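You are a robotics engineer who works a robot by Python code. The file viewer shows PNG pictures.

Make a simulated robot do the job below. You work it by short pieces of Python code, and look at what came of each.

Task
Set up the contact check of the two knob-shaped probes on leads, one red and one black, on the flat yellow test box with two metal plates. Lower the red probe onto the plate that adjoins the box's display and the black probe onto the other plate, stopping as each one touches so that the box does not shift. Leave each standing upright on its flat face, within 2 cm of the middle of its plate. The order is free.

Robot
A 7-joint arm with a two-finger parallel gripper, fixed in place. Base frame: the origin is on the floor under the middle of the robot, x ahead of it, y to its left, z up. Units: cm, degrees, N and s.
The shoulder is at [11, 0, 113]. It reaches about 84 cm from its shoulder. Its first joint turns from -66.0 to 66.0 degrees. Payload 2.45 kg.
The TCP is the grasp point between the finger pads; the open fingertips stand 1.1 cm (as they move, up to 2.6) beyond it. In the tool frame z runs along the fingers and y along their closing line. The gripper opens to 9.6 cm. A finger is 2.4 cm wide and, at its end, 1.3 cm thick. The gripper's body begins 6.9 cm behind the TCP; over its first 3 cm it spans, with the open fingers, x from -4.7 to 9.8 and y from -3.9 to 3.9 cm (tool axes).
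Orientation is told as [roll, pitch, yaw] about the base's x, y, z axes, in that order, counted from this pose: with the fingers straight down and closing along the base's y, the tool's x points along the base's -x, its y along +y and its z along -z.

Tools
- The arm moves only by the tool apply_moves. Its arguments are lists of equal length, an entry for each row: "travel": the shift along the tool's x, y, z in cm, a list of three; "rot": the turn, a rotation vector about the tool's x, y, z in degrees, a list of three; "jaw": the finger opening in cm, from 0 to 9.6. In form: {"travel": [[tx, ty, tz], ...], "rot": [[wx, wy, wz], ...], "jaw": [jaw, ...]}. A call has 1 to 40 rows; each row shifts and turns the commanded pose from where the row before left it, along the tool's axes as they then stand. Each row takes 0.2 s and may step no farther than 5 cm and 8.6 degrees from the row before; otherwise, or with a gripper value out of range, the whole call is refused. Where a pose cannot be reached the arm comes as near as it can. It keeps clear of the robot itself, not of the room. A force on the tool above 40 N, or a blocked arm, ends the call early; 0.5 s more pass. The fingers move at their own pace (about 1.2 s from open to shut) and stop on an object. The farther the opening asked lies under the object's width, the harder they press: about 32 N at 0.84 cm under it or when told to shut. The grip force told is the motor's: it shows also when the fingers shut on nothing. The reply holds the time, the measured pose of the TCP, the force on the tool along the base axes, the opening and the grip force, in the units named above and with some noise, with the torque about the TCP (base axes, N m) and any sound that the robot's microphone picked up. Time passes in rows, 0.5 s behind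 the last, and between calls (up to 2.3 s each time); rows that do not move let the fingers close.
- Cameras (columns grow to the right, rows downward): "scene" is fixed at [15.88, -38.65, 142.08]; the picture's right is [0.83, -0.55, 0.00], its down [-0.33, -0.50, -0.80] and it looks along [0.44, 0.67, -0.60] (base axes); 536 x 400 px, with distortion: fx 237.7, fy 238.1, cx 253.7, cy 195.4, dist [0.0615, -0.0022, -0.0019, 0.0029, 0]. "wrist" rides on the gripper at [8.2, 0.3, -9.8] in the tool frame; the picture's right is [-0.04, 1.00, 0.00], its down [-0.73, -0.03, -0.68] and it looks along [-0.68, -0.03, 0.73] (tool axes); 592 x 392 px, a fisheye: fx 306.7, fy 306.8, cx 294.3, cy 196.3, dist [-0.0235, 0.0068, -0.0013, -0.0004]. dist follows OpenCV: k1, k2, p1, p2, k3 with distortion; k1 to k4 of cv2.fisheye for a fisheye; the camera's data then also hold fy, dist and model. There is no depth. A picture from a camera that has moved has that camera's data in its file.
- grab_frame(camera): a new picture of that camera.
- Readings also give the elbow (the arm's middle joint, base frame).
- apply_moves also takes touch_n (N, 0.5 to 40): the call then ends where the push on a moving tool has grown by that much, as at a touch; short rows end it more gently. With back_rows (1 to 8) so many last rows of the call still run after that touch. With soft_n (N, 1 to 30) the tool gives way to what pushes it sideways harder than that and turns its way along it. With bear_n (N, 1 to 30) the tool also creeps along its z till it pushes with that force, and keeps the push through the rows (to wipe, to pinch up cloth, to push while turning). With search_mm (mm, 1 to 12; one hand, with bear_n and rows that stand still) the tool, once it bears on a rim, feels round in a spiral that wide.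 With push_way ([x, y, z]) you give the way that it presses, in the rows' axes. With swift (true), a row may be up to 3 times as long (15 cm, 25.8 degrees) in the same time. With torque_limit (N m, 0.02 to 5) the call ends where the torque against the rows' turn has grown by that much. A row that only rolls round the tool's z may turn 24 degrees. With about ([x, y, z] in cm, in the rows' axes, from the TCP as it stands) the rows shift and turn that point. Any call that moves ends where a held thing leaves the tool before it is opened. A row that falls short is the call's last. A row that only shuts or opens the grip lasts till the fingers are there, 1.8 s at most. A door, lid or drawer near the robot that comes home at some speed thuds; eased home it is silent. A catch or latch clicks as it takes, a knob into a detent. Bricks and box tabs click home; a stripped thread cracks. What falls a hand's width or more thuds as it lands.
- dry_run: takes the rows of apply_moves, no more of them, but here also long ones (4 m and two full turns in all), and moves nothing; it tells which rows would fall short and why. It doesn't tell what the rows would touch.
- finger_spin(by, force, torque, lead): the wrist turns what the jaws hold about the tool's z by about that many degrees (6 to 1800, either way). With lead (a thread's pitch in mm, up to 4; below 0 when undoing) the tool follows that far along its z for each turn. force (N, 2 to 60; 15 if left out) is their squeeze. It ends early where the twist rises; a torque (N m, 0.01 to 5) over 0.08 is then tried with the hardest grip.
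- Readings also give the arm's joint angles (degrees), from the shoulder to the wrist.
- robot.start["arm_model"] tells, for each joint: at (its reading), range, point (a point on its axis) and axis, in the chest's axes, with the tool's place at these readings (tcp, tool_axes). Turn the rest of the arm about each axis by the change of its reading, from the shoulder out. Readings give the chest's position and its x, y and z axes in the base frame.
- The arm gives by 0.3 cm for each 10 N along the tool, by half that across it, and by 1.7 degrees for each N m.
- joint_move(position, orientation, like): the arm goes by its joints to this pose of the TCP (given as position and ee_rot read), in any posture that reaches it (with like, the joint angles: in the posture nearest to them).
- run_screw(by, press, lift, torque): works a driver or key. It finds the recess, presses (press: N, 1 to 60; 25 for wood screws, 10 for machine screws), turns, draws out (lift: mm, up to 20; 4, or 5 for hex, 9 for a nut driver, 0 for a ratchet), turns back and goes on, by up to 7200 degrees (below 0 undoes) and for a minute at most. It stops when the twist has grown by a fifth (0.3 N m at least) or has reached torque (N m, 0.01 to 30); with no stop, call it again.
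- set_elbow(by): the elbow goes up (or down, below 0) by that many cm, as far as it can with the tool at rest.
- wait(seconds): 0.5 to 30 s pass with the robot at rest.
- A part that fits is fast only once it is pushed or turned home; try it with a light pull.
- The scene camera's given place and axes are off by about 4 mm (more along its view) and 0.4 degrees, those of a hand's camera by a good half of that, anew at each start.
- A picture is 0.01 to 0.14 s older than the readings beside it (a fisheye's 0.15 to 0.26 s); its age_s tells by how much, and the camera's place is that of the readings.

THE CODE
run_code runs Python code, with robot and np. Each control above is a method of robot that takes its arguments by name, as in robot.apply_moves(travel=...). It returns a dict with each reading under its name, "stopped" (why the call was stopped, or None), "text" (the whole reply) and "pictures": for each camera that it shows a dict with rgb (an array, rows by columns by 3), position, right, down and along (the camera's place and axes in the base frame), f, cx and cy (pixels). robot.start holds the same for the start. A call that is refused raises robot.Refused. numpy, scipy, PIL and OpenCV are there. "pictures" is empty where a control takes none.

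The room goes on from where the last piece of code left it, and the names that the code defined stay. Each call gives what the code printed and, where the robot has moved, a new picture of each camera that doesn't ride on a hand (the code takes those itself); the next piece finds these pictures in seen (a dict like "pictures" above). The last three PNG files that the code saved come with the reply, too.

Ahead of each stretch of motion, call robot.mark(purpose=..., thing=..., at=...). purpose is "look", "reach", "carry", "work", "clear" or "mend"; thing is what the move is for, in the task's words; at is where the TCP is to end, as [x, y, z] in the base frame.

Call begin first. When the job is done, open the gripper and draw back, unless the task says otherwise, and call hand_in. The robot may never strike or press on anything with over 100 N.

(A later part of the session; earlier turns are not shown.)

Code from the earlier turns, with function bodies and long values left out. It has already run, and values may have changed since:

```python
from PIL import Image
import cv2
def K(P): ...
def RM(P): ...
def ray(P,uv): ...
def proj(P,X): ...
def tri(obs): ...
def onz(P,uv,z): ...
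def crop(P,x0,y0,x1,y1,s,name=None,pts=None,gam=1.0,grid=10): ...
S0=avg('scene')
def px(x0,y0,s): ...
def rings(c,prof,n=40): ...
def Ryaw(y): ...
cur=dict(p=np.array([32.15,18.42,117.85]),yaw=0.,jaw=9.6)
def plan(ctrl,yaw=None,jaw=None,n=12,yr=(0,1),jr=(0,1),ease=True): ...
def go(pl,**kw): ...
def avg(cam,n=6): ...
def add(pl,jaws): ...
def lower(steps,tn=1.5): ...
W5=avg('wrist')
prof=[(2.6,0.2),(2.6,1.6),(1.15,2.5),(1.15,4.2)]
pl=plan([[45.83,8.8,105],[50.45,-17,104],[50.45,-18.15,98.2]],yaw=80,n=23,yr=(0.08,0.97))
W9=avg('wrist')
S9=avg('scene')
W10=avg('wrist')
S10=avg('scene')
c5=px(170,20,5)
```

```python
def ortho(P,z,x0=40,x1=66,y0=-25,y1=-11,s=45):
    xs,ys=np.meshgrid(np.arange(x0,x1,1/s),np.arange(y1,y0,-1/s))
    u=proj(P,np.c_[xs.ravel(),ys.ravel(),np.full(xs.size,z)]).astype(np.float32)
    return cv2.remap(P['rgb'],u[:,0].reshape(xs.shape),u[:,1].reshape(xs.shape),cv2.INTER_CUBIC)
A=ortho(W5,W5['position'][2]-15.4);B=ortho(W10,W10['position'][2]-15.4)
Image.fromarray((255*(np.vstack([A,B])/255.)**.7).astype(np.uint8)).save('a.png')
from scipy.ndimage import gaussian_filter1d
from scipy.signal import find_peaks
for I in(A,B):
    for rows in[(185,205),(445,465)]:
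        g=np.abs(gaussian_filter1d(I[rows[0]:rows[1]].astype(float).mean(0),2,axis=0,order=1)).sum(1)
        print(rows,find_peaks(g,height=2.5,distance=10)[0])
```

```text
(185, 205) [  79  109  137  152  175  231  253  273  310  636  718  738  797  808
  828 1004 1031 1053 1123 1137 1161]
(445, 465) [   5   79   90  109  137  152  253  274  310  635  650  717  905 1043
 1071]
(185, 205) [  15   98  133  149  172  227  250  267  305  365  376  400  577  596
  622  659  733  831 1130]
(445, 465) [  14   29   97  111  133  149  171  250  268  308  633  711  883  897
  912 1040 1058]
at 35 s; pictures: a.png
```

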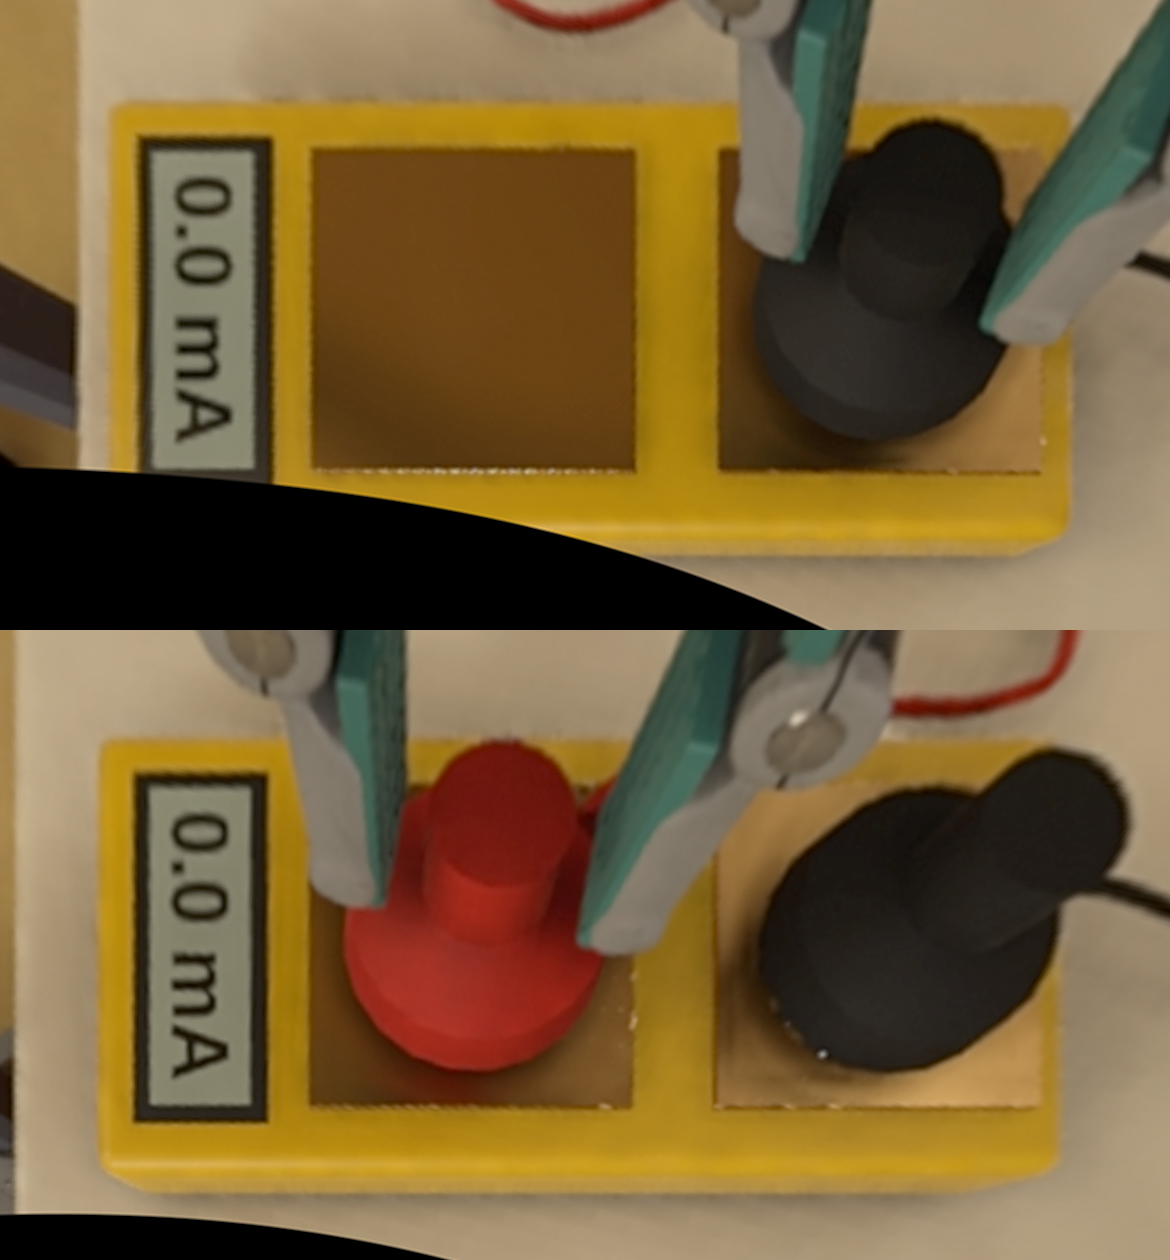

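```python
x,y,z=cur['p']
robot.mark(purpose='clear',thing='red probe',at=[x,y,110])
pl=plan([[x,y,110]],jaw=9.6,n=9,jr=(0.3,0.9))
pl[0]['travel']=[[0,0,0]]*4+pl[0]['travel'];pl[0]['rot']=[[0,0,0]]*4+pl[0]['rot'];pl[0]['jaw']=[4.2,5.6,5.6,5.6]+[5.6,5.6,5.6,6.6,7.6,8.6,9.6,9.6,9.6]
r=go(pl)
W11=avg('wrist');S11=avg('scene')
X=np.vstack([rings([50.55,-18.17,91],prof),rings([59.5,-18.15,91],prof)])
crop(W11,150,0,400,160,5,'a.png',gam=.6,pts=proj(W11,X))
a=crop(S0,200,125,395,325,4,gam=.8);b=crop(S11,200,125,395,325,4,gam=.8)
Image.fromarray(np.hstack([np.array(a),np.array(b)])).save('b.png')
g=lambda P:cv2.cvtColor(P['rgb'][278:318,283:320],cv2.COLOR_RGB2GRAY).astype(np.float32)
print(cv2.findTransformECC(g(S0),g(S11),np.eye(2,3,dtype=np.float32),cv2.MOTION_TRANSLATION))
```

```text
clock: 39.2
position: [50.48, -18.24, 109.97]
ee_rot: [-0.1, 0.0, 80.2]
ft_force: [0.1, 0.4, -0.2]
ft_torque: [0.01, 0.0, 0.01]
grip_width: 9.6
finger_force: 0.0
joint angles: [34.1, 23.6, 12.7, 91.4, -5.6, 65.4, -100.3]
elbow: [23.95, -8.1, 141.54]
joints allow a turn about the tool's z of: [320.0, -90.0]
chest position: [10.91, 0.02, 113.06]
chest axes: [[1.0, 0.0, 0.0], [0.0, 1.0, 0.0], [0.0, 0.0, 1.0]]
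(0.7671878511016488, array([[ 1.  ,  0.  , -0.42],
       [ 0.  ,  1.  , -0.15]], dtype=float32))
at 39 s; pictures: scene, a.png, b.png
```

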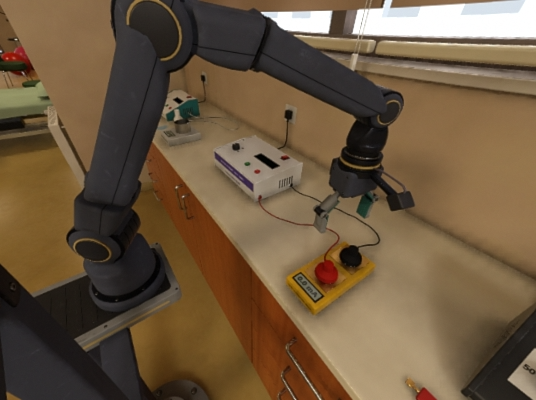

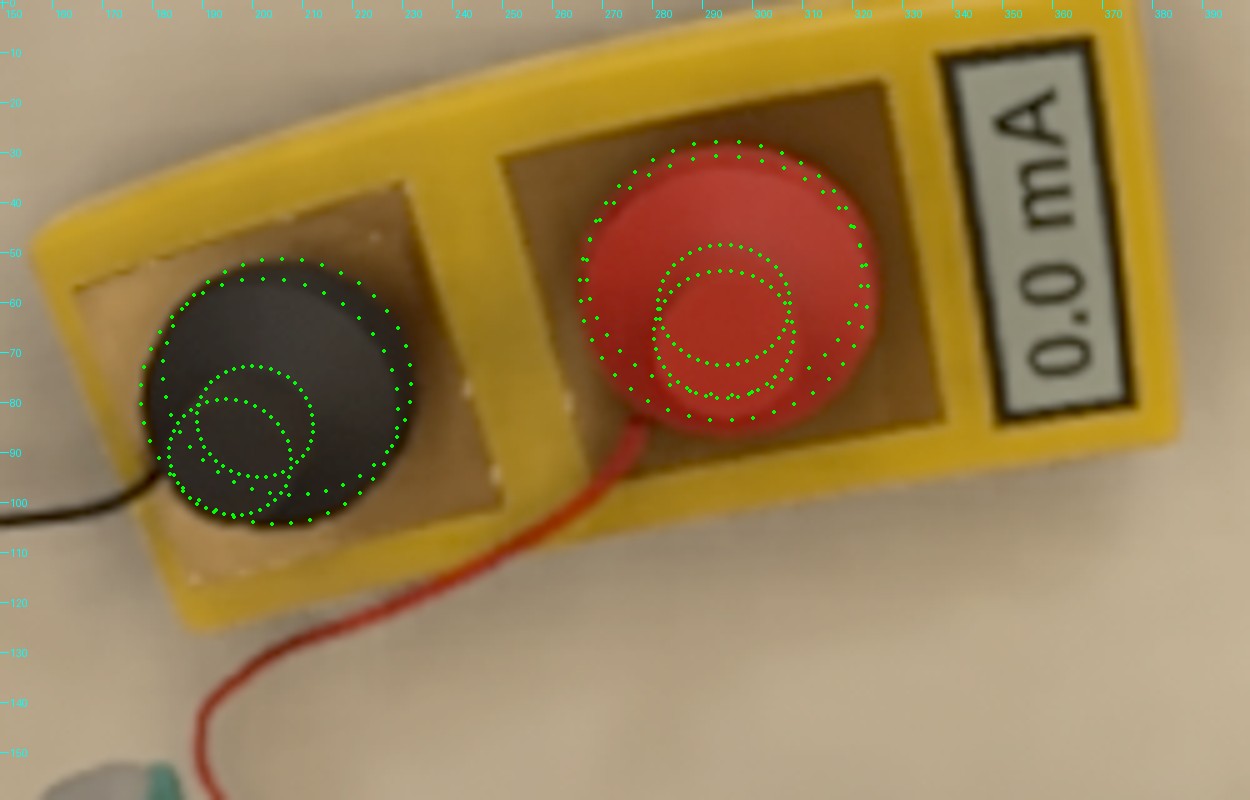

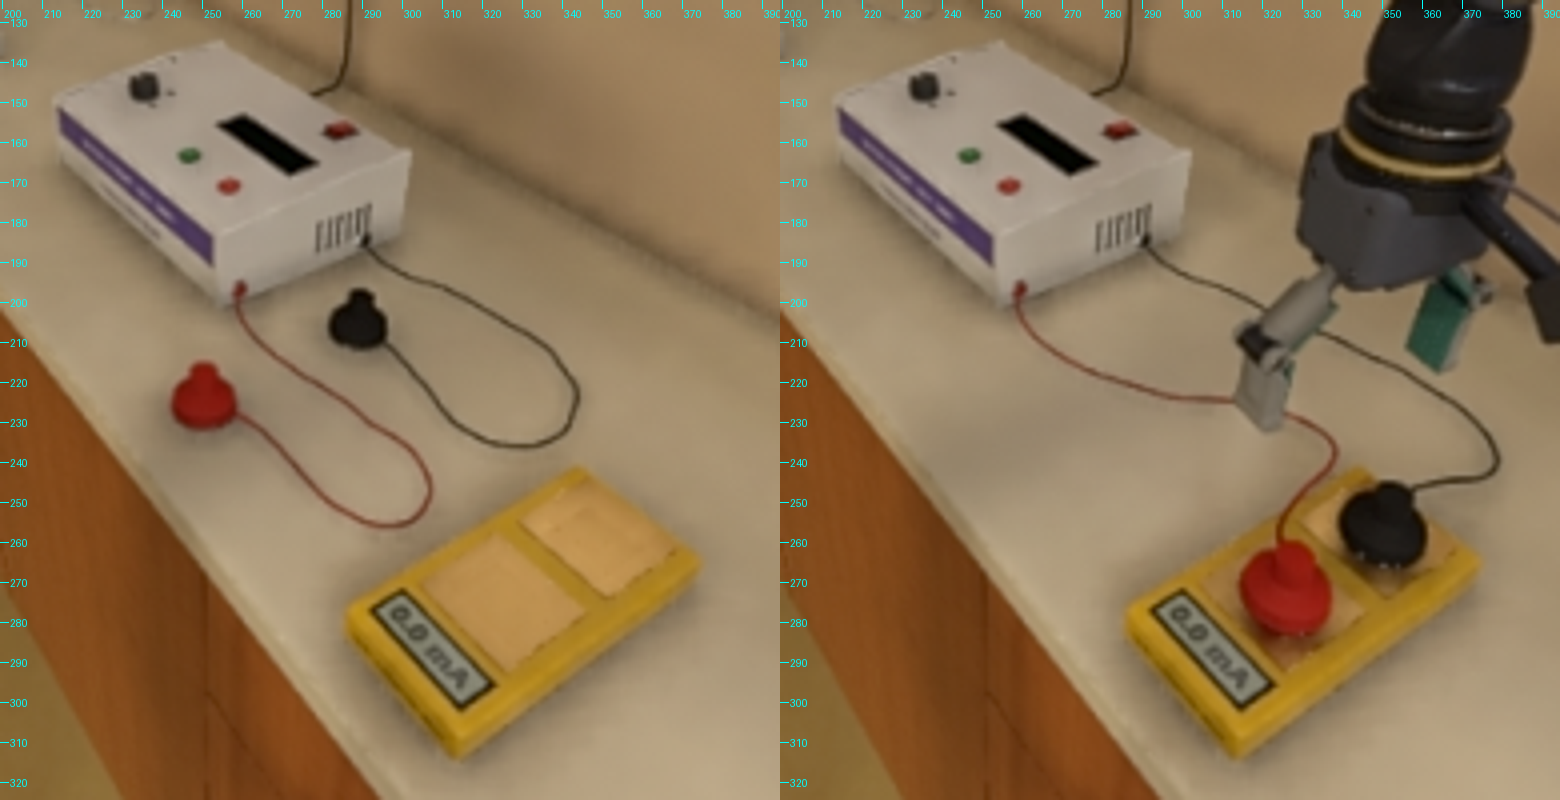

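Request:
hand_in()

```text
Handed in.
```

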